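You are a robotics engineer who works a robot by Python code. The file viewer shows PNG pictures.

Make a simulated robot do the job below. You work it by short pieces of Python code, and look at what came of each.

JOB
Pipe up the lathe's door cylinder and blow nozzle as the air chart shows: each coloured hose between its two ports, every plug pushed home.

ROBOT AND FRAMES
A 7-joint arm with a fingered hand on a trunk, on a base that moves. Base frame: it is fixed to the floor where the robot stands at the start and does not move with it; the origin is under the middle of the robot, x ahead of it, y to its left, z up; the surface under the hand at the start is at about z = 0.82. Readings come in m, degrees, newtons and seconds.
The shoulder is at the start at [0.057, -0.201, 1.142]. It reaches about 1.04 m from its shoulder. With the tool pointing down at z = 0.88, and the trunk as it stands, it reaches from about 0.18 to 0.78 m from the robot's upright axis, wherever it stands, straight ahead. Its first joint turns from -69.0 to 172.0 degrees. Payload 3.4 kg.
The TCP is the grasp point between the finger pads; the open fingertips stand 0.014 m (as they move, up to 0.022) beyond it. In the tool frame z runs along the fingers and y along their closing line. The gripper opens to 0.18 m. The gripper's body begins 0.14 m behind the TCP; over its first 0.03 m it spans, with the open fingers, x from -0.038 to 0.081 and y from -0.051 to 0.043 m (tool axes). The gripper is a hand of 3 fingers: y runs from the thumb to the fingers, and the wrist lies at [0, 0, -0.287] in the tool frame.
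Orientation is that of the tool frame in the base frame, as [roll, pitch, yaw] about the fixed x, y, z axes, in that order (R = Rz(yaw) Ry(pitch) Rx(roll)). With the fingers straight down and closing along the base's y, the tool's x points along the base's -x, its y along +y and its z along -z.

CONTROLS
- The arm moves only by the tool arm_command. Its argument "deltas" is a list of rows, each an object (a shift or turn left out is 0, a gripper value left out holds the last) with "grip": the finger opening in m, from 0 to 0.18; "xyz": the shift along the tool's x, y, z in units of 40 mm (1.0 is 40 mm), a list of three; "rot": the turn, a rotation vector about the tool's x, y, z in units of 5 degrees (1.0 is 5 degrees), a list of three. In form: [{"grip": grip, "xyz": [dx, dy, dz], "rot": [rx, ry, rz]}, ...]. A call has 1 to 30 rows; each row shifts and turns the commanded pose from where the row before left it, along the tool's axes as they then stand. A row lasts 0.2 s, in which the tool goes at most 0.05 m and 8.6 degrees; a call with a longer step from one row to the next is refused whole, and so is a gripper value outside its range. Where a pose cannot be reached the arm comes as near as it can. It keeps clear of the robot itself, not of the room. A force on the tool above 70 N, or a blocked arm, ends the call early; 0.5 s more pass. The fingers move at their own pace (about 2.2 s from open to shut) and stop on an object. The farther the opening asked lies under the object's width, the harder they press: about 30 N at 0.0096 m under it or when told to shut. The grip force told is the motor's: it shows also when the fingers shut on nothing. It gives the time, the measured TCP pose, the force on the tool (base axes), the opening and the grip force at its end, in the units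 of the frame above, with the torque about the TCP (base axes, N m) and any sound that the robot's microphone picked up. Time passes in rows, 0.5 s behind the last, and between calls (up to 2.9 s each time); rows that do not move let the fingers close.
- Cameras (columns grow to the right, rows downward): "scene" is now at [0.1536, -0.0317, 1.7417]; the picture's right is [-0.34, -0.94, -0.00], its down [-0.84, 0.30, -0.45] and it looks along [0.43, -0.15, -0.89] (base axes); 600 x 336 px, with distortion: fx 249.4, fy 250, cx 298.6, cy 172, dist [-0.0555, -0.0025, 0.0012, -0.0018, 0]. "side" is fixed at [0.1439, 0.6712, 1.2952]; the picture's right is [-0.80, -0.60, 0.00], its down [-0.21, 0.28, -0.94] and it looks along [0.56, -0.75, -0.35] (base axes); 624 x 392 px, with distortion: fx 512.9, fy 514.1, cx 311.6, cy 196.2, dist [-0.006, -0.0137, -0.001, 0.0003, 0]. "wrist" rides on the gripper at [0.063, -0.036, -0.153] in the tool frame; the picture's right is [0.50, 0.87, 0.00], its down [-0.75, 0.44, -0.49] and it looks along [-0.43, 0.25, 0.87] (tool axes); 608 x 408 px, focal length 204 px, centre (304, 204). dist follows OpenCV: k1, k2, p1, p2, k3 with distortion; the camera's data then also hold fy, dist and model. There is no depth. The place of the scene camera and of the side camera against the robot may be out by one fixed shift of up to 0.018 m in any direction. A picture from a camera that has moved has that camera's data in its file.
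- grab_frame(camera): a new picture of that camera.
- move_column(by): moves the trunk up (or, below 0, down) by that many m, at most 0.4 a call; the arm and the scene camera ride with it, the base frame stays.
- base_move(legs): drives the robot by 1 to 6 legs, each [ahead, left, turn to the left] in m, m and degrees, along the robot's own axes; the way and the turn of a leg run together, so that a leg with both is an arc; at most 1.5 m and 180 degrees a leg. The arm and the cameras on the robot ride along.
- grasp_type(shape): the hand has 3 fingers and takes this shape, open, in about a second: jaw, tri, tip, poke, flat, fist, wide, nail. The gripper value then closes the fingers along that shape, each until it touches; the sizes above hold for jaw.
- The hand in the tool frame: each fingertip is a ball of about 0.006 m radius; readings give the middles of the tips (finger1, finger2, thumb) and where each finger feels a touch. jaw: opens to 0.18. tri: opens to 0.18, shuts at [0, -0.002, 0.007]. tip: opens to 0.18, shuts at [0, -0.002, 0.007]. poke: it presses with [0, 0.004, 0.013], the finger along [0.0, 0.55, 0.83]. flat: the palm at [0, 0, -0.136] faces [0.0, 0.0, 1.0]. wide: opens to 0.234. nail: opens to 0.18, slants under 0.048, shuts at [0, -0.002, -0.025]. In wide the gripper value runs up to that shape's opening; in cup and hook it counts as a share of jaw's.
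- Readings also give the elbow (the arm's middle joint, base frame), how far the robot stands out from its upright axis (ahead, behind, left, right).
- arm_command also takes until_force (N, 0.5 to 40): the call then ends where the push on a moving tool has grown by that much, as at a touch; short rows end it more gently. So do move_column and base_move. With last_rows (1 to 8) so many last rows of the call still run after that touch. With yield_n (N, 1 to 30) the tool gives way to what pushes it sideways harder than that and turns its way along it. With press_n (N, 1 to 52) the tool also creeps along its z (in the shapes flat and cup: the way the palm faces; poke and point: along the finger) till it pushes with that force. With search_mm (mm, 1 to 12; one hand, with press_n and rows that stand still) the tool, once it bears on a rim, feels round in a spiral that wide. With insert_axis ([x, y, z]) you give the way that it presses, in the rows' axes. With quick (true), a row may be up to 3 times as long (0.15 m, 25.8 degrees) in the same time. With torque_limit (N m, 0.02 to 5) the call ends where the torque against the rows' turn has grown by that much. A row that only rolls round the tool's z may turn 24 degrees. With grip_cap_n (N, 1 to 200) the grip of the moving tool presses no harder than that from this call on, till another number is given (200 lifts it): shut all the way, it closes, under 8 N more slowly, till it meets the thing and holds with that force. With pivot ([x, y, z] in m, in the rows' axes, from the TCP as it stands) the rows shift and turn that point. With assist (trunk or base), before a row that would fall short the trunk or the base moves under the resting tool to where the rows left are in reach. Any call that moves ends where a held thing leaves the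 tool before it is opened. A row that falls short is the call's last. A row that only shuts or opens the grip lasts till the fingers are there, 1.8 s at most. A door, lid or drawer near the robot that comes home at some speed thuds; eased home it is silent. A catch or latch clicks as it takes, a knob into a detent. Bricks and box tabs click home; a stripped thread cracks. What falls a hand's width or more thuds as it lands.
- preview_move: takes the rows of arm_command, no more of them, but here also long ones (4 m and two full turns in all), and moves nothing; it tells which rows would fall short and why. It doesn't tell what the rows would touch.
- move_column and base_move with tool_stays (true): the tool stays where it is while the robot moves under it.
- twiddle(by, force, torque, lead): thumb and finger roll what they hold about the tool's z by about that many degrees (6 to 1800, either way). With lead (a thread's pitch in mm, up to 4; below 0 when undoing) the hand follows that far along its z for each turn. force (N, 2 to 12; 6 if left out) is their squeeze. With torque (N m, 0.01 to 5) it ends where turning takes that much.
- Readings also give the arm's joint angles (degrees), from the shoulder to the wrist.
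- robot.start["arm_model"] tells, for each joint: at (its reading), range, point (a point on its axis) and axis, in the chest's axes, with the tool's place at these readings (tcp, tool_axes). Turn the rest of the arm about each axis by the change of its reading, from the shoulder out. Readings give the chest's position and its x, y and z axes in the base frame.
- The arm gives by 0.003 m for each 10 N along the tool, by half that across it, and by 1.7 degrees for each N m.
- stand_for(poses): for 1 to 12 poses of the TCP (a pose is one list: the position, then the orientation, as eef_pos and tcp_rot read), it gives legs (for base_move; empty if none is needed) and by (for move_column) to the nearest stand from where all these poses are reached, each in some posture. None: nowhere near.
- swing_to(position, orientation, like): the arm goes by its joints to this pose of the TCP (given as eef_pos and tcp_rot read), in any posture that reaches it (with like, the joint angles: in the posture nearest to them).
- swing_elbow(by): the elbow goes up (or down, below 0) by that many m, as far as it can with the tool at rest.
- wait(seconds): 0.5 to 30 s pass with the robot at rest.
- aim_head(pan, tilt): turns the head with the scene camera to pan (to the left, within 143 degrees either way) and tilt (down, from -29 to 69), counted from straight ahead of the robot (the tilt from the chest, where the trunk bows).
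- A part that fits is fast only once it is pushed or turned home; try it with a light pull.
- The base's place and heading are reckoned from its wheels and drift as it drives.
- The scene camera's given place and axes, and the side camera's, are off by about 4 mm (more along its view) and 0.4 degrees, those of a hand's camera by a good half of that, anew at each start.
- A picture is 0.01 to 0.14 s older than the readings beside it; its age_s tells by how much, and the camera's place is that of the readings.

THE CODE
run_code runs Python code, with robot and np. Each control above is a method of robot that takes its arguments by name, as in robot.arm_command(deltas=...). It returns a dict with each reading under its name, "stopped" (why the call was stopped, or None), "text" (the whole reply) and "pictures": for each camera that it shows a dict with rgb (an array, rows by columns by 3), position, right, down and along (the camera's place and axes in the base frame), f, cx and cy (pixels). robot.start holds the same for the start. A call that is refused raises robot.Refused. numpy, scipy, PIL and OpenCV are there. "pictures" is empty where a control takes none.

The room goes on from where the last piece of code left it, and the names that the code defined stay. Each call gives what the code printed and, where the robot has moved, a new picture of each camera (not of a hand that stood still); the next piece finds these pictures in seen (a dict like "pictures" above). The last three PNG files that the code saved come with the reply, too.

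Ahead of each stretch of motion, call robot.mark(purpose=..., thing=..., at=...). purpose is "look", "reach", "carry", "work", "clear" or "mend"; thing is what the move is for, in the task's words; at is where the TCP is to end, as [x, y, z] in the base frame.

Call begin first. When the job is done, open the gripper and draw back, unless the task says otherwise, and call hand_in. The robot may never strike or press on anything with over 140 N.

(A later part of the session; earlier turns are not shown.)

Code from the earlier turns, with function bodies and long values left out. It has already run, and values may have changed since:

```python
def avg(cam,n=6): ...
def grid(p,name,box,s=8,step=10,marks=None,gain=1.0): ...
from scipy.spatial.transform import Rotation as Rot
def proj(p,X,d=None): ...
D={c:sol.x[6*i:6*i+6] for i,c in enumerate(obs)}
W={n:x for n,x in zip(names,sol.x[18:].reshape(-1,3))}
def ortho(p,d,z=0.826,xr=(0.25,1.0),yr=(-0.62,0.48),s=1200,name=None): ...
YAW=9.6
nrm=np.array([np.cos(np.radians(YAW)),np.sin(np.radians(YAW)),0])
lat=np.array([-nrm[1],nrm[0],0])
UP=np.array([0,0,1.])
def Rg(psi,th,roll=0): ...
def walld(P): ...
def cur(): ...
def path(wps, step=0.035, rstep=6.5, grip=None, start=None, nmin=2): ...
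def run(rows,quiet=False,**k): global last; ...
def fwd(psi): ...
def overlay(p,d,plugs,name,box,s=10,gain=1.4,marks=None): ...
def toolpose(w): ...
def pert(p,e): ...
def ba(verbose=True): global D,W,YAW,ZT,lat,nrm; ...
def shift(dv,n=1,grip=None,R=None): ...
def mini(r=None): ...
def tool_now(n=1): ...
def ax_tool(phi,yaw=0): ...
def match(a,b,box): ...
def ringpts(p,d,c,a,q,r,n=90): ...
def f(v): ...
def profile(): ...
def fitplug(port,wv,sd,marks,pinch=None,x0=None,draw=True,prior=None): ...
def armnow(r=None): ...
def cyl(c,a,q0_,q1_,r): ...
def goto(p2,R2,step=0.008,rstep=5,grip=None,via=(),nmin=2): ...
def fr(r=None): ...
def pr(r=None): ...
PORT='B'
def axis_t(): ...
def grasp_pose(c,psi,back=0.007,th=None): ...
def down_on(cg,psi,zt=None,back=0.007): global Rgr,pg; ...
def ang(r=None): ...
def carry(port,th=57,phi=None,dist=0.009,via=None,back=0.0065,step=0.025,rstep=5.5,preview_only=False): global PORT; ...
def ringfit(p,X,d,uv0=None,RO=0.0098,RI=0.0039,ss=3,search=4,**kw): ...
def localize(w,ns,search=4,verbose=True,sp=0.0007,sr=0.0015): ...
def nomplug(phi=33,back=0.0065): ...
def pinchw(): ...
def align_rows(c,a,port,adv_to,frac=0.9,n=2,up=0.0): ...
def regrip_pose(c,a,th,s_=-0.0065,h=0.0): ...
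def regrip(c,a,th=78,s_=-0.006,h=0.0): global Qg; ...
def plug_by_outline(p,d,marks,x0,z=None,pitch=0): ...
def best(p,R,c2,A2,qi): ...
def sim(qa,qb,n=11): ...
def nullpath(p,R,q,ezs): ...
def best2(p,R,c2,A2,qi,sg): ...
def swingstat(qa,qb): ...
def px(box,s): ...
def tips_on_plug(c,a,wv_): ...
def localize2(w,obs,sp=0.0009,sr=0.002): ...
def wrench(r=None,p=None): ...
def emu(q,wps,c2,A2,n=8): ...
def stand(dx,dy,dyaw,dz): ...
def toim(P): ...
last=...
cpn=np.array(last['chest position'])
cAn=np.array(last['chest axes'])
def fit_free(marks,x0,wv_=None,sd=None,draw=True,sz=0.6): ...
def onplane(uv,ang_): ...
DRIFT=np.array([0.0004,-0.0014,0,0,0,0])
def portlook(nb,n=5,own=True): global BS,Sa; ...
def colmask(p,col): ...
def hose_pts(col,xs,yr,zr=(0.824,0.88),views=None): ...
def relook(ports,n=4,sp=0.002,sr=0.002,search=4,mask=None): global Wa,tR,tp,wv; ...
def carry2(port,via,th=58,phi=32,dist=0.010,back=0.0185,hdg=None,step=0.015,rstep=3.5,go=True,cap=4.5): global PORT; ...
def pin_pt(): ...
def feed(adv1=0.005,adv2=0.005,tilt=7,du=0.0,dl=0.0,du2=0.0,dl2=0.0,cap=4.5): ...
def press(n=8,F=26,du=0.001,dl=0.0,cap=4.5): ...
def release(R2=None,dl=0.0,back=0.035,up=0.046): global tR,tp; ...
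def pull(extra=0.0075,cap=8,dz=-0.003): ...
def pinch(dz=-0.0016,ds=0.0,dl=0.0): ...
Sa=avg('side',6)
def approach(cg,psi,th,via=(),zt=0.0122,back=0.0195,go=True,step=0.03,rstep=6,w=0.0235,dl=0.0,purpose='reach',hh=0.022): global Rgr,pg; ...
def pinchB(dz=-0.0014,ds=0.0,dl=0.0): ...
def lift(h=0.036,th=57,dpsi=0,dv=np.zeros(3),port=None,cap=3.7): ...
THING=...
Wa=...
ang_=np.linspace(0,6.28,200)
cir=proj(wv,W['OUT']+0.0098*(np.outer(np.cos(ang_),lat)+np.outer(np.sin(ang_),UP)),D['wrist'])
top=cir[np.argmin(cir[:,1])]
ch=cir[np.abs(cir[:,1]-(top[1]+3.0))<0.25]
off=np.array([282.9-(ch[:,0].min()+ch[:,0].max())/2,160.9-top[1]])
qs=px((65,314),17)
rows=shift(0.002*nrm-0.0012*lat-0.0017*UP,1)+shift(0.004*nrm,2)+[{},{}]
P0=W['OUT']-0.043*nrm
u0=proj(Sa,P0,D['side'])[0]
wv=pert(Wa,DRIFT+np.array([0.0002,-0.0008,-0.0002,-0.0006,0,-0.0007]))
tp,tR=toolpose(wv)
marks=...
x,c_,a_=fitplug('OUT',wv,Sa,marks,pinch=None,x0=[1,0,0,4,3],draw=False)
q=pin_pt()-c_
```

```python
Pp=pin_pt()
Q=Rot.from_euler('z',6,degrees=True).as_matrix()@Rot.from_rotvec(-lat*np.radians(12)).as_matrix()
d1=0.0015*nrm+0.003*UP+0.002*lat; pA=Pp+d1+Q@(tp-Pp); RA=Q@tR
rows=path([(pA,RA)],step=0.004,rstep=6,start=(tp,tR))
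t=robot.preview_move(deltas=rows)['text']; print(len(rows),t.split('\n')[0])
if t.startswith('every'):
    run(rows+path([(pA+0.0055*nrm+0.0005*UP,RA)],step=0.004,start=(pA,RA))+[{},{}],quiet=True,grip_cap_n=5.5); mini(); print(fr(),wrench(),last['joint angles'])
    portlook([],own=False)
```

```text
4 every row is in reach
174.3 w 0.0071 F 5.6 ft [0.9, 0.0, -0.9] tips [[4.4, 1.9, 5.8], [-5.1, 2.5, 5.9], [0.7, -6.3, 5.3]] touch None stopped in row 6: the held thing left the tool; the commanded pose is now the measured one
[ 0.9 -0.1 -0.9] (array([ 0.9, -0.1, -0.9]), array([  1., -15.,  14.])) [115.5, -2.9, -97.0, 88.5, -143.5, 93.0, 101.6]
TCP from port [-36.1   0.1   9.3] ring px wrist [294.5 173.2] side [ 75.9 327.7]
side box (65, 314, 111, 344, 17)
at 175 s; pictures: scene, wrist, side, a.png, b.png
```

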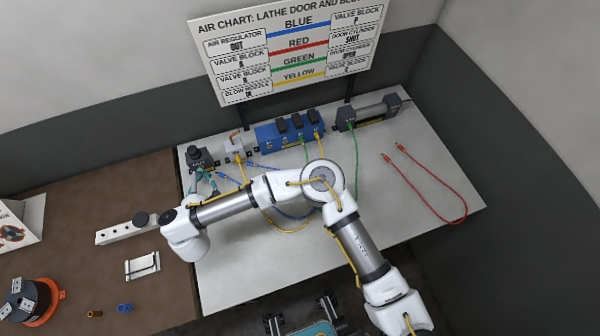

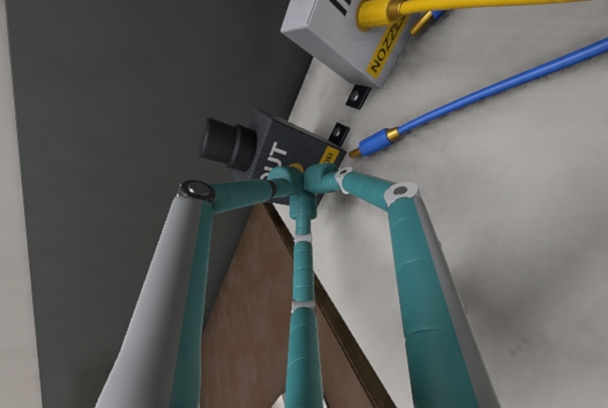

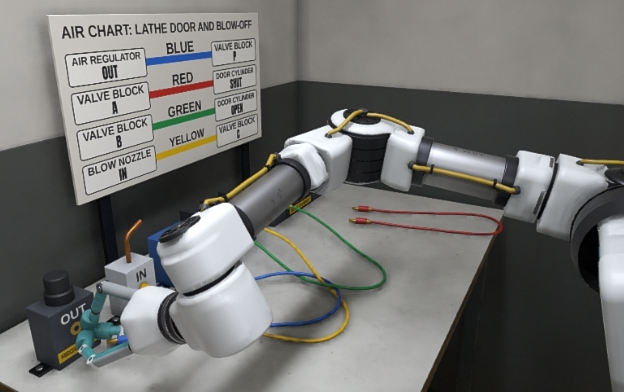

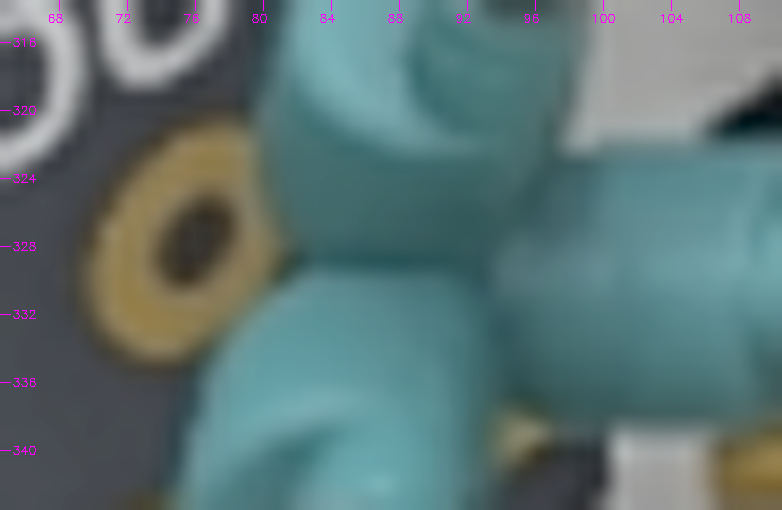

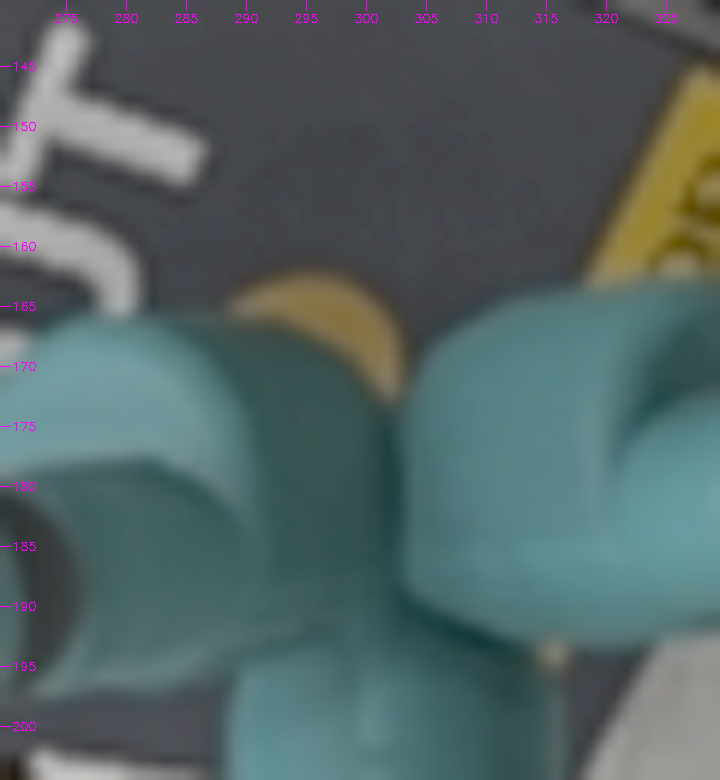

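```python
Wa=avg('wrist',6); Sa=avg('side',6); Sc=avg('scene',6)
wv=pert(Wa,DRIFT+np.array([0.0002,-0.0006,-0.0002,-0.0004,0,-0.0005])); tp,tR=toolpose(wv)
grid(Wa,'a.png',(335,110,415,175),s=11,step=5,gain=1.3,marks=[proj(wv,W['OUT'],D['wrist'])[0]])
ortho(Sc,D['scene'],z=0.829,xr=(0.40,0.88),yr=(-0.22,0.55),s=1300,name='b.png');
ortho(wv,D['wrist'],z=0.829,xr=(0.62,0.84),yr=(0.12,0.42),s=3000,name='c.png');
```

```text
at 175 s; pictures: a.png, b.png, c.png
```

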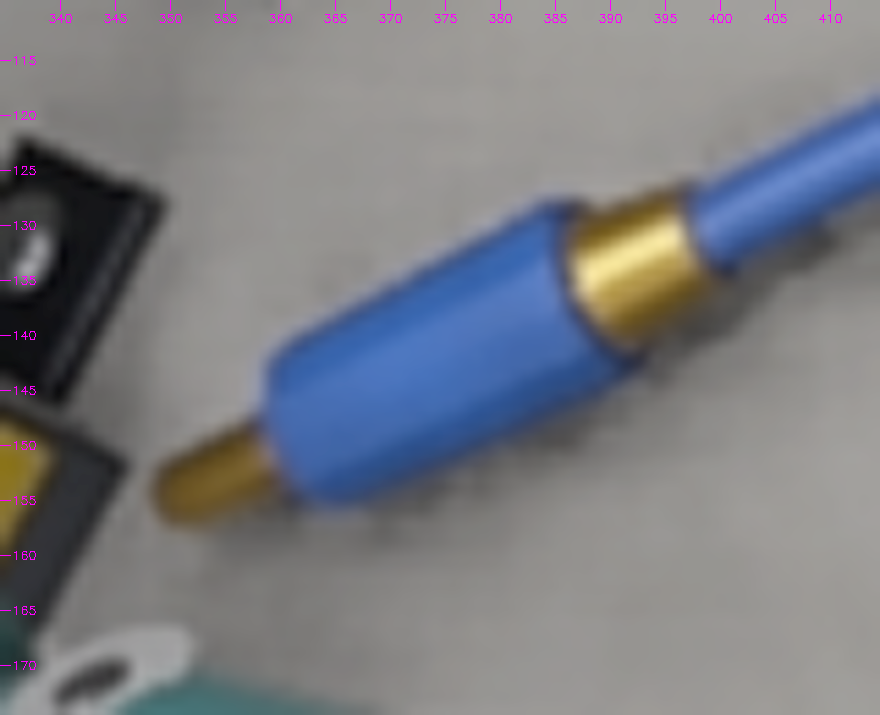

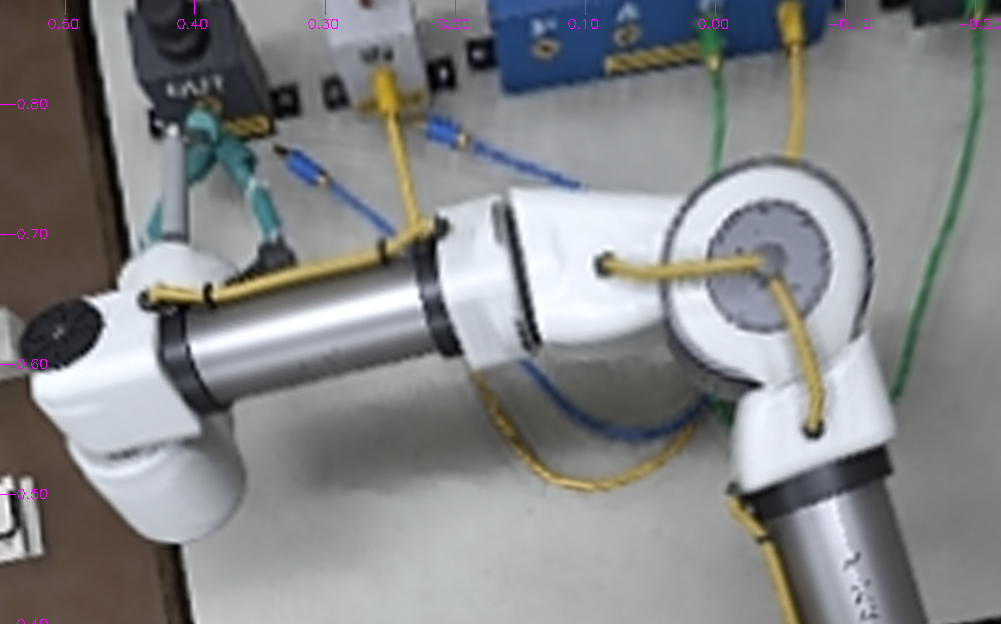

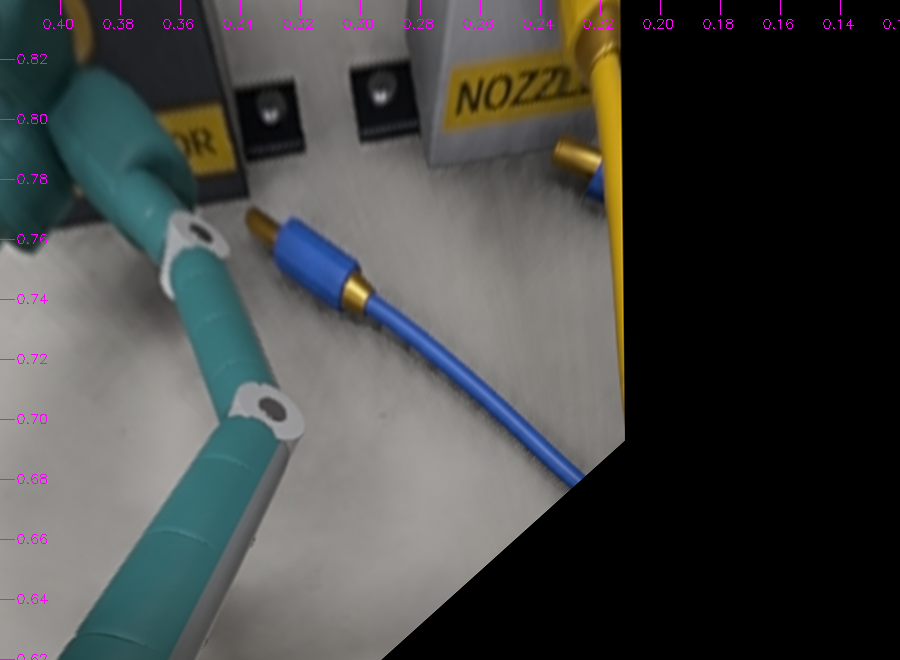

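```python
cg=np.array([0.7795,0.2085,0.8287]); psi=69.0
pg,Rgr=grasp_pose(cg,psi,back=0.0185,th=56); pg[2]=ZT+0.0122
pH=pg+0.038*UP-0.012*fwd(psi)-0.004*nrm
wps=[(tp-0.018*nrm+0.03*UP,Rg(8,61)),(np.array([0.735,0.27,0.93]),Rg(36,56)),(np.array([0.755,0.19,0.905]),Rg(62,56)),(pH,Rgr)]
rows=path(wps,step=0.032,rstep=7,start=(tp,tR)); rows[1]['grip']=0.028
print(len(rows),robot.preview_move(deltas=rows)['text'])
o=emu(np.array(last['joint angles']),wps+[(pg,Rgr)],cpn,cAn,n=4)
for k in o[1::2]: print(k[0].round(),round(k[1],2),k[2][3].round(2),round(walld(k[2][3]),2))
```

```text
11 every row is in reach
fingertips at the last pose, as now bent (base frame): [[0.769, 0.181, 0.867], [0.759, 0.185, 0.867], [0.765, 0.188, 0.875]]
[ 117.   -1.  -96.   91. -141.   92.   98.] 0.0 [0.53 0.   1.12] 0.58
[ 118.    1.  -94.   93. -138.   90.   95.] 0.0 [ 0.54 -0.01  1.13] 0.57
[ 120.   18.  -94.  105. -135.   76.   84.] 0.0 [ 0.54 -0.12  1.14] 0.46
[ 121.   33.  -94.  109. -125.   57.   64.] 0.0 [ 0.52 -0.23  1.13] 0.36
[ 118.   45.  -96.  106. -110.   40.   36.] 0.0 [ 0.5  -0.29  1.11] 0.3
[107.  52. -90.  99. -81.  35.  -9.] 0.0 [ 0.48 -0.34  1.05] 0.26
[102.  53. -88.  96. -75.  36. -21.] 0.0 [ 0.47 -0.34  1.03] 0.26
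[ 98.  52. -86.  93. -69.  37. -32.] 0.0 [ 0.47 -0.34  1.01] 0.26
[ 96.  51. -86.  92. -69.  36. -33.] 0.0 [ 0.48 -0.33  1.  ] 0.26
[ 95.  50. -86.  90. -69.  34. -34.] 0.0 [ 0.48 -0.33  1.  ] 0.27
at 175 s; pictures: scene, wrist, side
```

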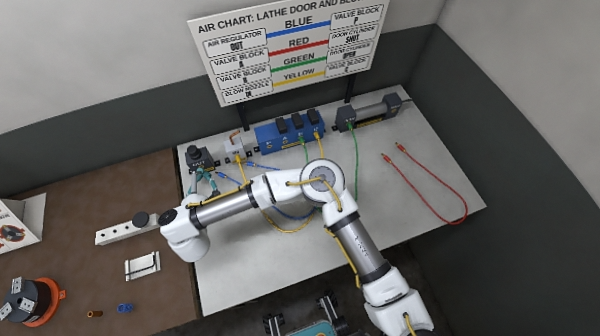

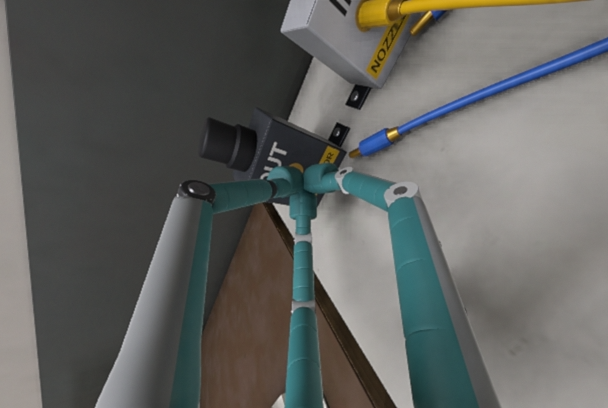

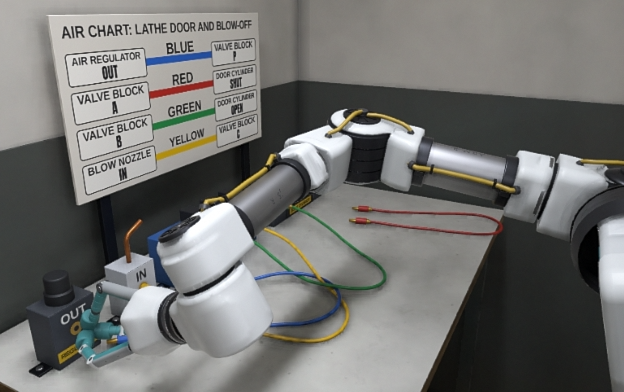

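```python
THING='blue hose plug for valve P'
robot.mark(purpose='reach',thing=THING,at=[float(v) for v in pg])
run(rows+[{}],quiet=True,grip_cap_n=3); mini(); print(last['joint angles'])
relook(['OUT','P'],n=5); Sa=avg('side',5)
overlay(wv,D['wrist'],[(cg,fwd(psi))],'a.png',(295,140,355,205),s=12,gain=1.4)
u=proj(Sa,cg,D['side'])[0]; print(u); grid(Sa,'b.png',(u[0]-26,u[1]-16,u[0]+26,u[1]+16),s=16,step=4,gain=1.3)
```

```text
177.6 w 0.0277 F 0.0 ft [0.0, 0.2, -0.2] tips [[17.8, 10.4, 7.1], [-18.1, 9.6, 8.3], [0.5, -19.8, 6.9]] touch None None
[103.2, 52.8, -90.6, 95.0, -68.1, 35.1, -29.7]
OUT [-0.7  1.8] 7.0; P [0.7 1.2] 6.7; pert [ 0.     -0.0007 -0.0008 -0.0011  0.      0.0002] res [ 0.1  0.1  0.1 -0. ]
[170.5531 301.9368]
at 178 s; pictures: scene, wrist, side, a.png, b.png
```

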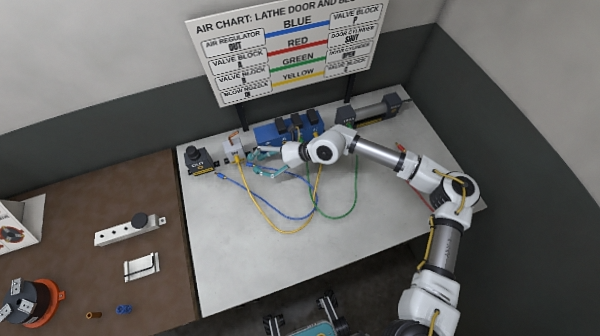

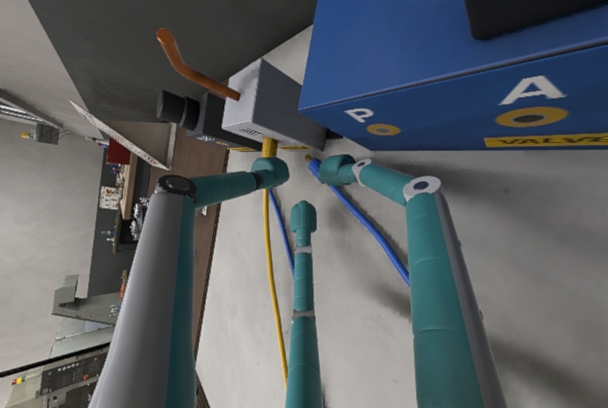

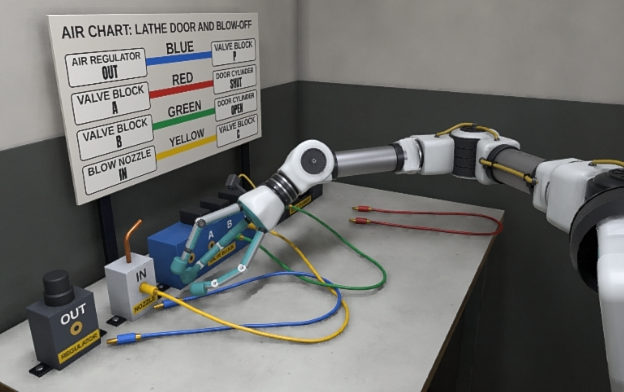

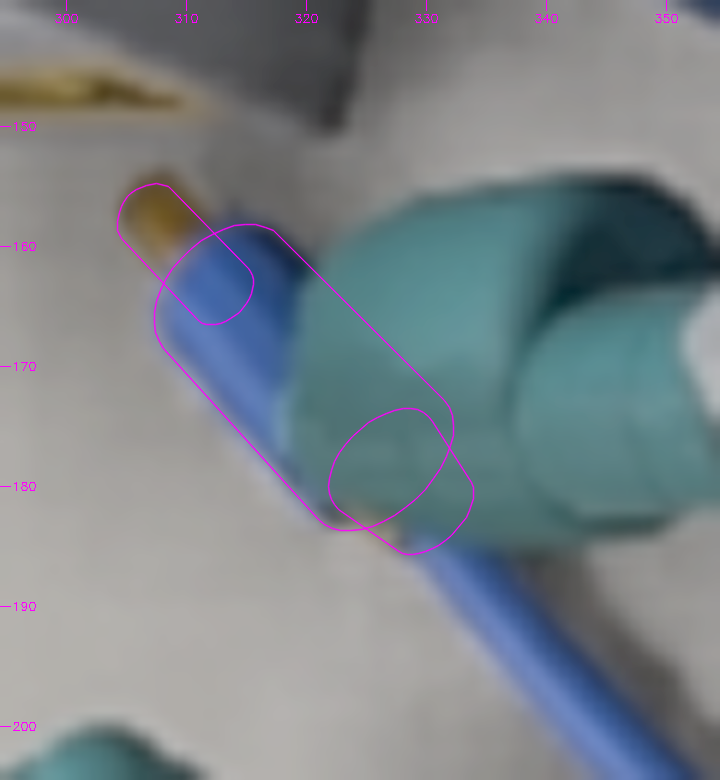

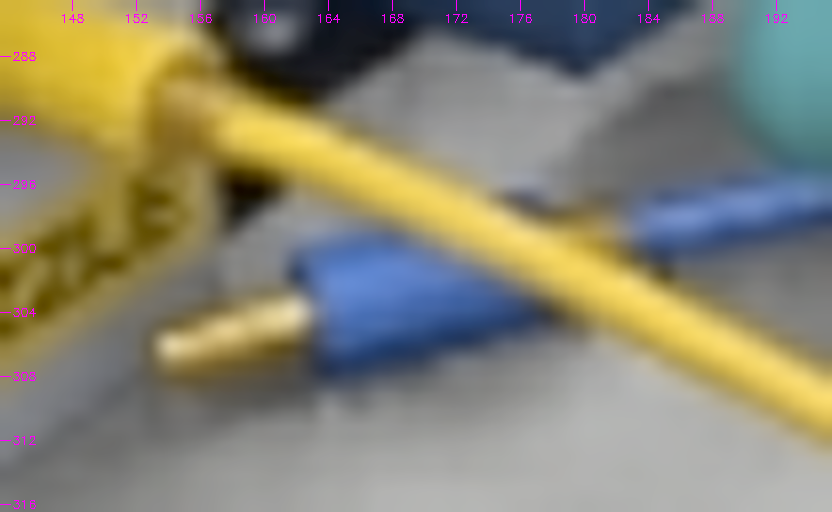

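```python
qw=px((295,140),12); qs=px((144,285),16)
marks=[('w','pin',qw(158,170)),('w','pin',qw(120,212)),('w','pin',qw(200,195)),('w','body',qw(160,340)),('w','body',qw(230,430)),('w','body',qw(310,515)),('w','body',qw(285,232)),('w','body',qw(308,256)),('w','fer',qw(385,545)),
 ('s','pin',qs(146,348)),('s','pin',qs(240,302)),('s','pin',qs(250,362)),('s','body',qs(340,238)),('s','body',qs(520,188)),('s','body',qs(370,368)),('s','body',qs(520,328)),('s','pt',qs(622,232),-19.6)]
cg,ag,psi,pit=fit_free(marks,[780,209,828.5,69,0],sz=1.0)
def descend(cg,psi,th,back=0.0182,zt=0.0122,w=0.0235):
    global pg,Rgr
    pg,Rgr=grasp_pose(cg,psi,back=back,th=th); pg[2]=ZT+zt
    rows=path([(pg+0.018*UP-0.003*fwd(psi),Rgr),(pg+0.007*UP,Rgr),(pg,Rgr)],step=0.011,start=(tp,tR)); rows[-3]['grip']=w
    t=robot.preview_move(deltas=rows)['text']; print(len(rows),t.split('\n')[0])
    if t.startswith('every'):
        run(rows+[{},{}],quiet=True,grip_cap_n=3); mini(); print('mean',last.get('mean force'),last['joint angles']); return True
print(psi,cg)
```

```text
centre,yaw,pitch [780.  209.9 828.6  66.7  -1.4] res [-1.2 -0.2 -0.3  0.1  0.9  0.8  0.8 -0.1  0.1  0.3 -0.9  0.3 -0.1 -0.2 -0.6 -0.4 -0.1  0.2 -2.6  0.1]
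66.66401319812638 [0.78   0.2099 0.8286]
at 178 s; pictures: a.png, b.png
```

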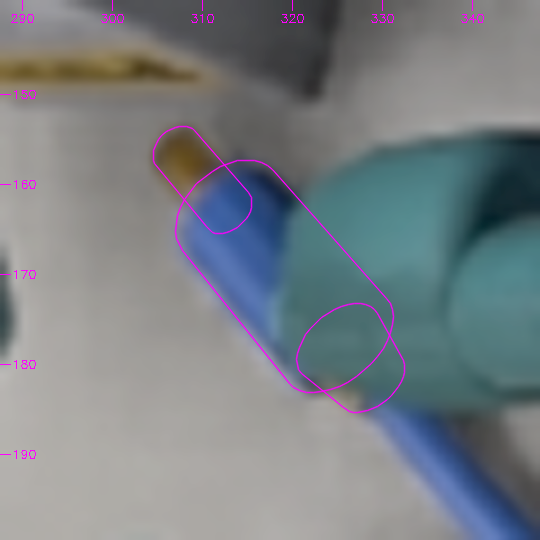

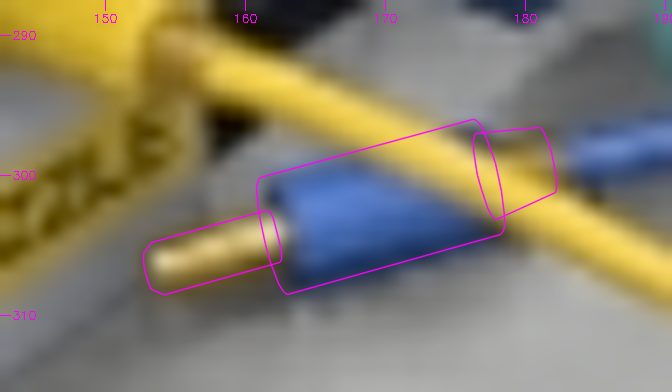

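```python
psi_p=psi; cgr=cg-0.0182*fwd(psi_p); psi=64.0
if descend(cgr+0.0182*fwd(psi),psi,56):
    relook(['P','OUT']); tips_on_plug(cg,ag,wv)
    overlay(wv,D['wrist'],[(cg,ag)],'a.png',(268,145,335,215),s=11,gain=1.4)
```

```text
5 every row is in reach
179.7 w 0.024 F 0.0 ft [0.7, 0.1, 2.9] tips [[14.2, 7.2, 7.2], [-14.8, 6.7, 6.2], [0.0, -17.7, 7.1]] touch [[0.0224, 0.0165, 0.0071], [-0.022, 0.0158, 0.0077], None] None
mean [-0.09, -0.24, 3.33] [103.2, 50.4, -95.9, 94.8, -75.4, 27.7, -20.5]
P [-0.1  1.1] 7.9; OUT [-2.8  1.7] 7.2; pert [-0.0001 -0.0001 -0.0006 -0.0011 -0.      0.0006] res [-0.  -0.   0.2  0.2]
tips on plug (s,left,up) [[-18.8, -14.6, -2.0], [-18.1, 14.4, -1.1], [-4.9, -1.0, 19.1]]
at 180 s; pictures: scene, wrist, side, a.png
```

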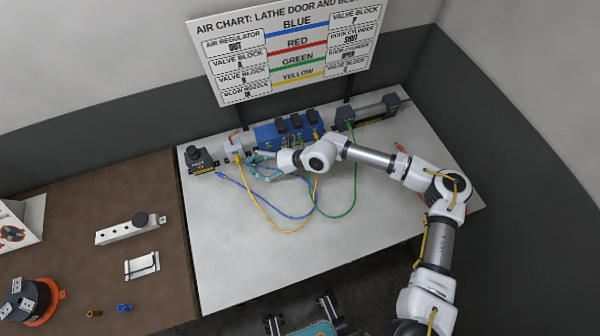

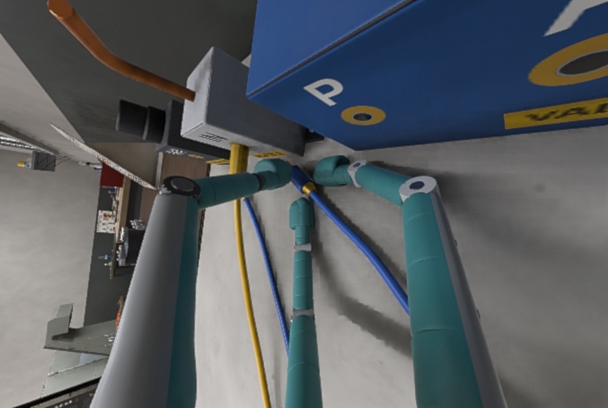

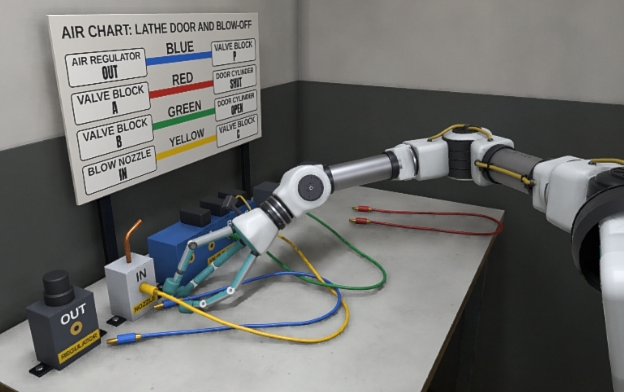

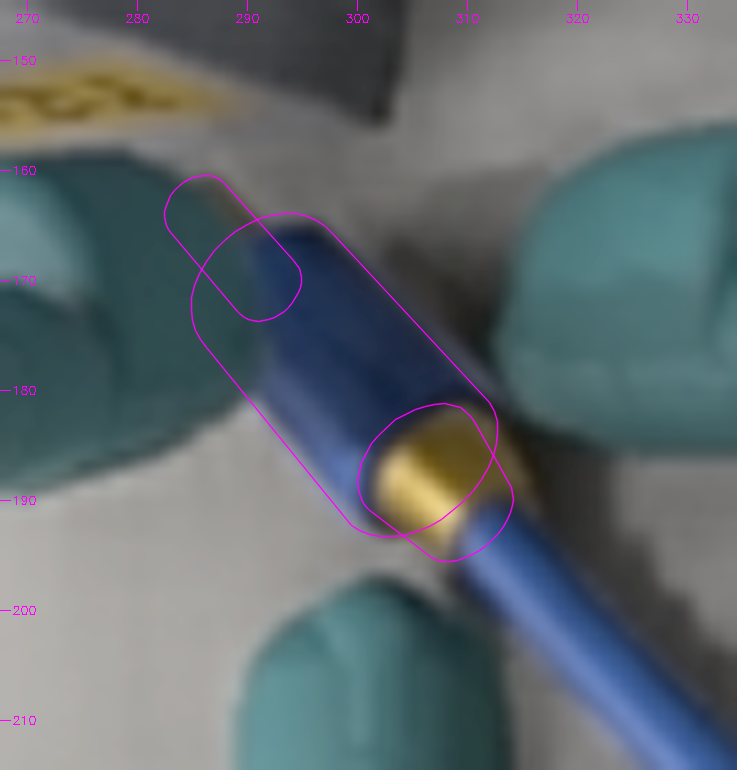

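```python
def pinch(dz=-0.0016,ds=0.0,dl=0.0,cap=3.2):
    l=np.cross(UP,fwd(psi)); d=ds*fwd(psi)+dl*l
    pre=shift(d,1) if np.linalg.norm(d)>0.0012 else []
    run(pre+shift(dz*UP+(0 if pre else d),1,grip=0.014)+[{'grip':0.0},{},{}],quiet=True,grip_cap_n=cap); mini()
    T_=np.array(last['fingertips']); sep=T_[0,0]-T_[1,0]; print('sep',round(sep*1000,1))
    return 0.0165<sep<0.0208 and last['finger_force']>1.5
def carry3(port,via,th=63,phi=27,dist=0.010,back=0.0187,hdg=None,step=0.014,rstep=5,go=True,cap=3.3):
    global PORT
    PORT=port
    a_t=ax_tool(phi); tip_t=np.array([0,0.004,0.007])+(back+0.028)*a_t
    R2=Rg(YAW if hdg is None else hdg,th); tgt=W[port]-dist*nrm-R2@tip_t
    p,R,_=tool_now(); p=p+DRIFT[:3]
    wps=[(p+0.009*UP,R)]+[(np.array(v,float),Rg(h,t_)) for v,h,t_ in via]+[(tgt,R2)]
    rows=path(wps,step=step,rstep=rstep,start=(p,R))
    t=robot.preview_move(deltas=rows)['text']; o=emu(np.array(last['joint angles']),wps,cpn,cAn,n=4)
    print(len(rows),tgt.round(3),t.split('\n')[0],'| emu',o[-1][0].round(),'min wall %.3f'%min(walld(k[2][3]) for k in o),'min elbow z %.2f'%min(k[2][3,2] for k in o))
    if not go or not t.startswith('every'): return False
    robot.mark(purpose='carry',thing=THING,at=[float(v) for v in tgt])
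    run(rows,quiet=True,grip_cap_n=cap); mini(); print(fr(),last['joint angles']); return not last['stopped']
via=[((0.764,0.176,0.850),61,59),((0.754,0.146,0.869),43,62),((0.749,0.124,0.877),20,63)]
carry3('P',via,hdg=YAW-3,go=False)
if pinch(dz=-0.0018,dl=-0.0005):
    THING='blue hose plug to valve P'
    if carry3('P',via,hdg=YAW-3): portlook(['A'],own=True)
```

```text
14 [0.755 0.122 0.877] every row is in reach | emu [ 100.   40.  -80.  123. -153.   90.   82.] min wall 0.235 min elbow z 1.02
180.8 w 0.0101 F 2.9 ft [0.2, 0.0, 2.7] tips [[10.7, 4.4, 6.7], [-10.1, 4.4, 6.8], [0.2, -10.5, 6.9]] touch [[0.0072, 0.0036, 0.0092], [-0.0061, 0.0022, 0.009], [0.0001, -0.0067, 0.0101]] None
sep 20.8
at 181 s; pictures: scene, wrist, side
```

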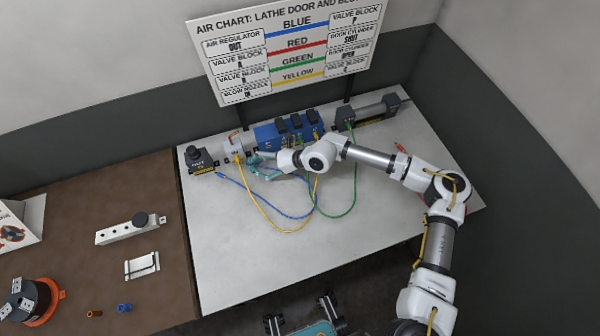

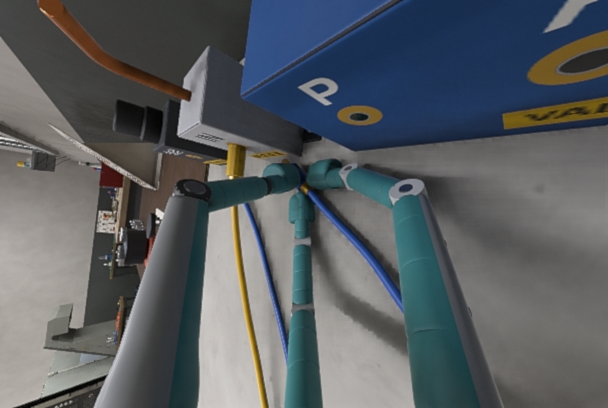

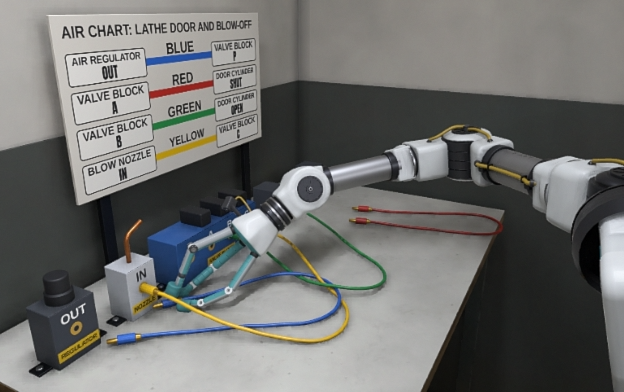

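```python
run(shift(-0.0018*fwd(psi),1)+[{}],quiet=True); mini()
T_=np.array(last['fingertips']); print('sep',round((T_[0,0]-T_[1,0])*1000,1))
Wa=avg('wrist',4); grid(Wa,'a.png',(268,145,335,215),s=9,step=5,gain=1.5)
```

```text
181.3 w 0.0097 F 3.1 ft [0.2, 0.8, 2.9] tips [[10.7, 4.4, 6.7], [-10.1, 4.4, 6.8], [0.2, -10.5, 6.9]] touch [[0.0059, 0.0035, 0.0083], [-0.0055, 0.0014, 0.0091], [0.0004, -0.0069, 0.0101]] None
sep 20.8
at 181 s; pictures: scene, wrist, side, a.png
```

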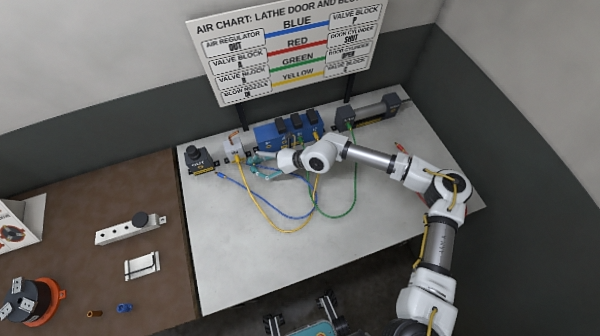

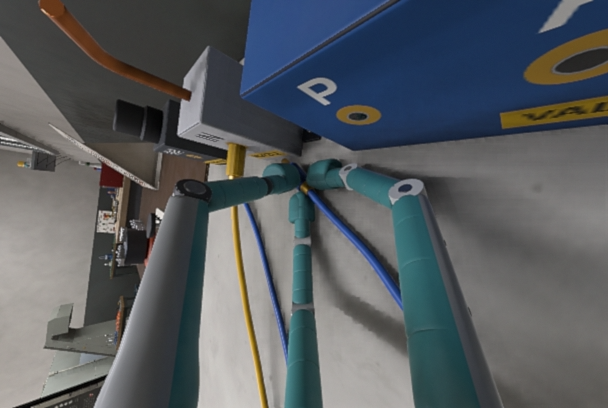

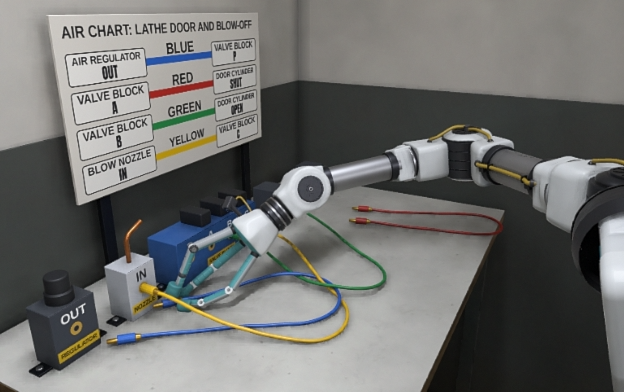

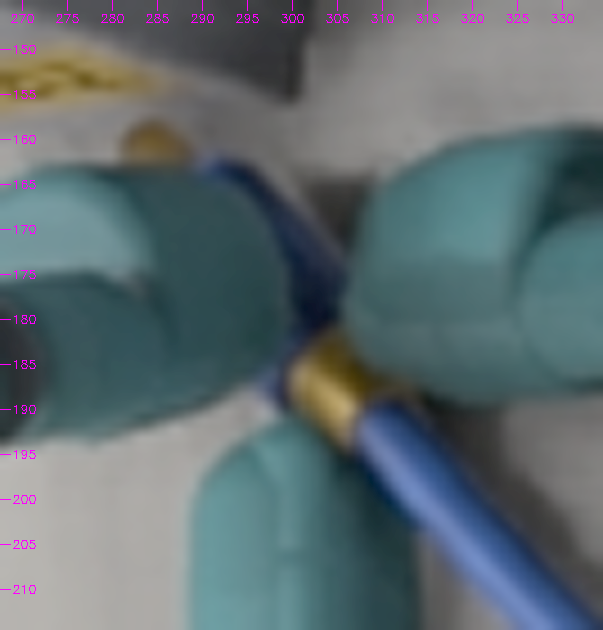

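```python
THING='blue hose plug to valve P'
if carry3('P',via,hdg=YAW-3): portlook(['A'],own=True)
```

```text
14 [0.755 0.122 0.877] every row is in reach | emu [ 100.   40.  -80.  123. -153.   90.   82.] min wall 0.235 min elbow z 1.02
182.5 w 0.0047 F 2.8 ft [0.1, 0.2, -0.2] tips [[6.1, 4.0, 6.3], [-6.3, 3.3, 5.8], [0.3, -4.3, 5.5]] touch None stopped in row 4: the held thing left the tool; the commanded pose is now the measured one
[ 0.1  0.2 -0.2] [105.6, 52.8, -98.2, 98.2, -78.5, 25.0, -15.0]
at 182 s; pictures: scene, wrist, side
```

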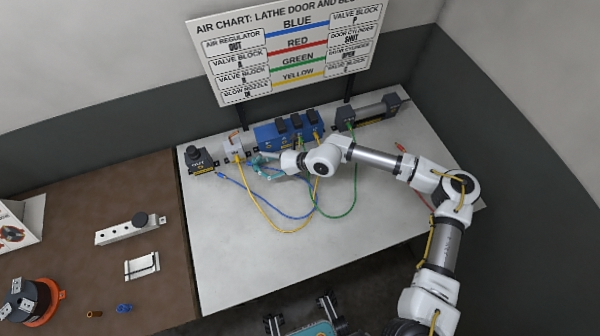

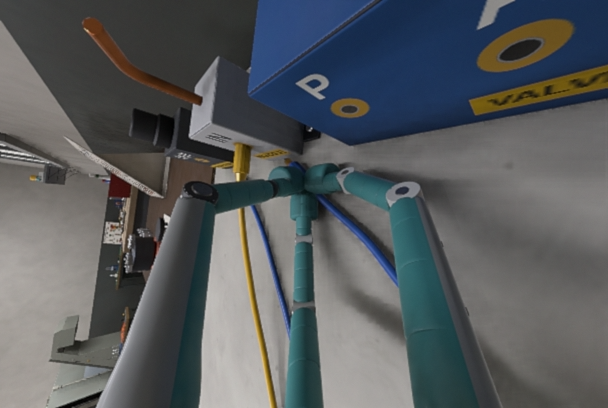

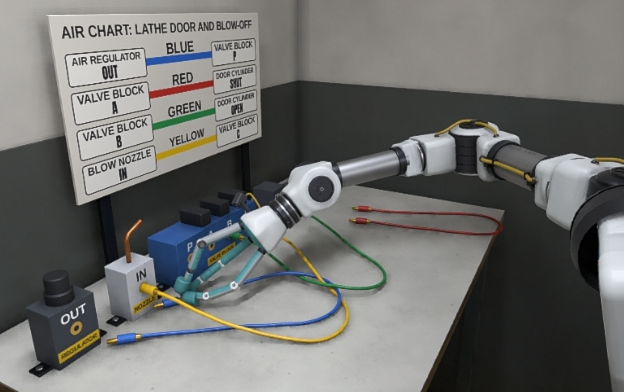

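```python
relook(['P','OUT'],n=5); Sa=avg('side',6)
grid(Sa,'b.png',(144,285,196,317),s=16,step=4,gain=1.3)
grid(Wa,'a.png',(275,148,345,218),s=11,step=5,gain=1.6); print(tp)
```

```text
P [-0.7  3.5] 8.0; OUT unusable; pert [-0.0011 -0.001  -0.0014 -0.0008  0.0006  0.0002] res [0.1 0.1]
[0.7677 0.18   0.8442]
at 182 s; pictures: b.png, a.png
```

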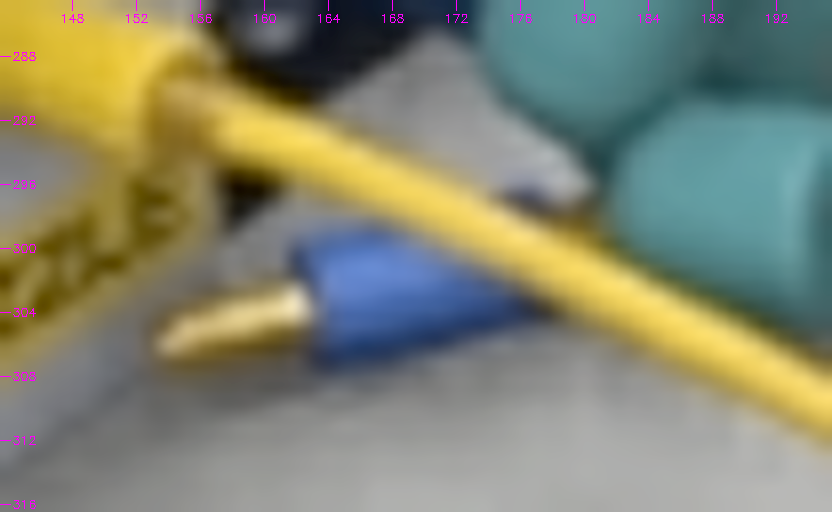

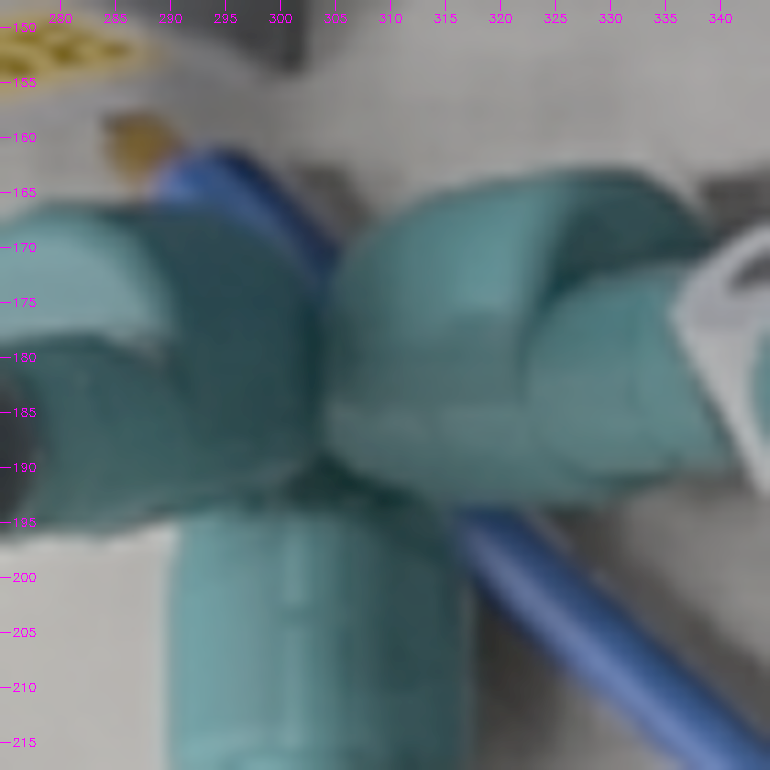

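```python
qw=px((275,148),11); qs=px((144,285),16)
marks=[('w','pin',qw(130,110)),('w','pin',qw(103,150)),('w','pin',qw(183,138)),('w','body',qw(250,160)),('w','body',qw(335,240)),
 ('s','pin',qs(148,342)),('s','pin',qs(240,295)),('s','pin',qs(250,354)),('s','body',qs(340,232)),('s','body',qs(520,186)),('s','body',qs(370,360)),('s','body',qs(520,322))]
relook([],n=3)
cg,ag,psi,pit=fit_free(marks,[781,210,828.5,67,0],sz=1.0,draw=False)
psi=66.0
pg,Rgr=grasp_pose(cg,psi,back=0.009,th=56); pg[2]=ZT+0.0122
rows=path([(tp+0.007*UP+0.004*fwd(psi),Rgr),(pg+0.012*UP-0.001*fwd(psi),Rgr),(pg,Rgr)],step=0.006,start=(tp,tR)); rows[0]['grip']=0.026; rows[-2]['grip']=0.023
t=robot.preview_move(deltas=rows)['text']; print(len(rows),t.split('\n')[0],pg)
if t.startswith('every'):
    robot.mark(purpose='mend',thing='blue hose plug for valve P: pinch its body',at=[float(v) for v in pg])
    run(rows+[{},{}],quiet=True,grip_cap_n=3); mini(); print('mean',last.get('mean force'),last['joint angles'])
    relook([],n=4); tips_on_plug(cg,ag,wv)
    overlay(wv,D['wrist'],[(cg,ag)],'a.png',(268,145,335,215),s=11,gain=1.5)
```

```text
centre,yaw,pitch [781.3 210.4 828.9  63.6   0.4] res [-0.6  0.1  1.7  1.1  0.7 -0.4  0.3 -1.9 -1.5  1.1 -1.2  0.6  0.1 -0.2]
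8 every row is in reach [0.7766 0.1999 0.8345]
185.2 w 0.0235 F 0.1 ft [-0.2, -0.4, 4.7] tips [[15.2, 6.4, 7.6], [-15.1, 7.2, 6.9], [-0.3, -18.8, 6.4]] touch [[0.022, 0.0172, 0.0069], [-0.0221, 0.0156, 0.007], None] None
mean [-0.51, -0.61, 4.15] [102.3, 49.0, -95.0, 92.7, -71.9, 29.0, -25.6]
tips on plug (s,left,up) [[-8.6, -14.1, -2.1], [-11.0, 16.1, -2.6], [3.9, 2.1, 19.3]]
at 185 s; pictures: scene, wrist, side, a.png
```

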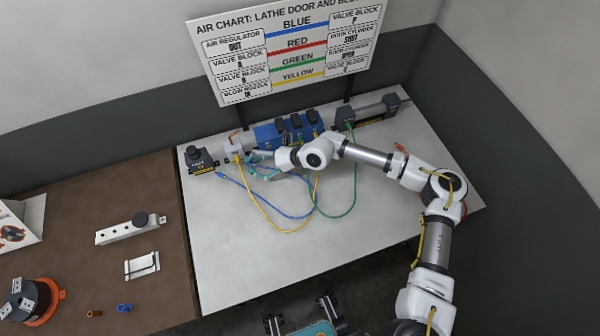

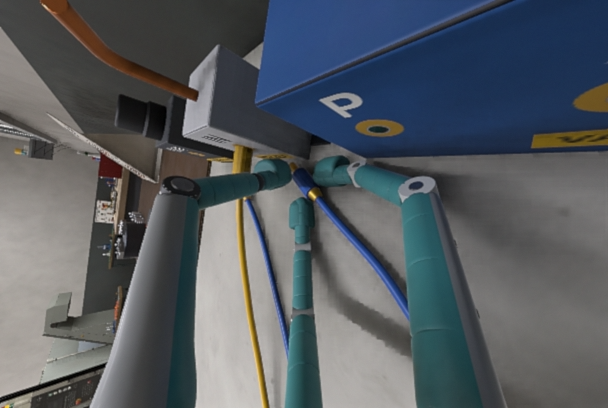

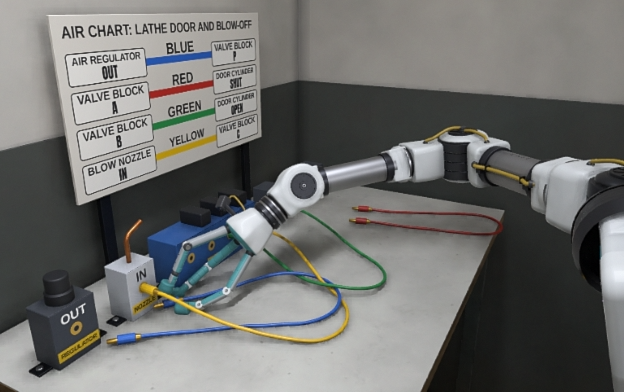

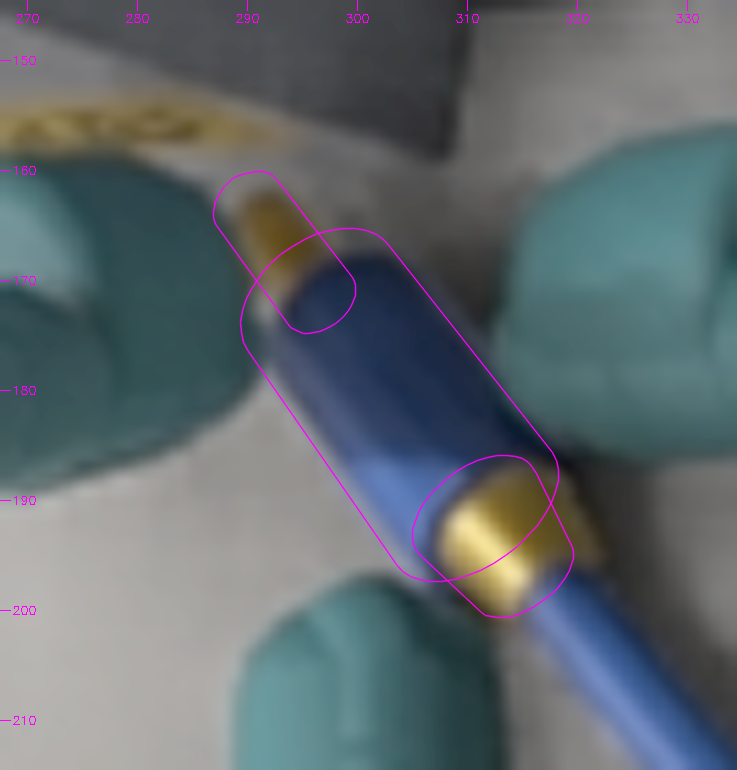

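```python
import inspect
from PIL import Image
Wa=avg('wrist',4); Sa=avg('side',4); Ca=avg('scene',4)
def sv(p,name,s=2):
    im=Image.fromarray(np.clip(p['rgb'],0,255).astype(np.uint8)); im.resize((im.width*s,im.height*s),Image.BICUBIC).save(name)
sv(Wa,'a.png');sv(Sa,'b.png');sv(Ca,'c.png')
print(cur()[0],last['opening'] if 'opening' in last else last.keys(),THING,PORT,psi)
```

```text
[0.7758 0.2003 0.8363] dict_keys(['stopped', 'text', 'clock', 'eef_pos', 'tcp_rot', 'ft_force', 'mean force', 'torque', 'width', 'finger_force', 'shape', 'fingertips', 'touch', 'joint angles', 'elbow', "joints allow a turn about the tool's z of", 'trunk travel left (down, up)', 'robot x, y, heading', 'stands out', 'chest position', 'chest axes', 'head pan, tilt', 'pictures']) blue hose plug to valve P P 66.0
at 185 s; pictures: a.png, b.png, c.png
```

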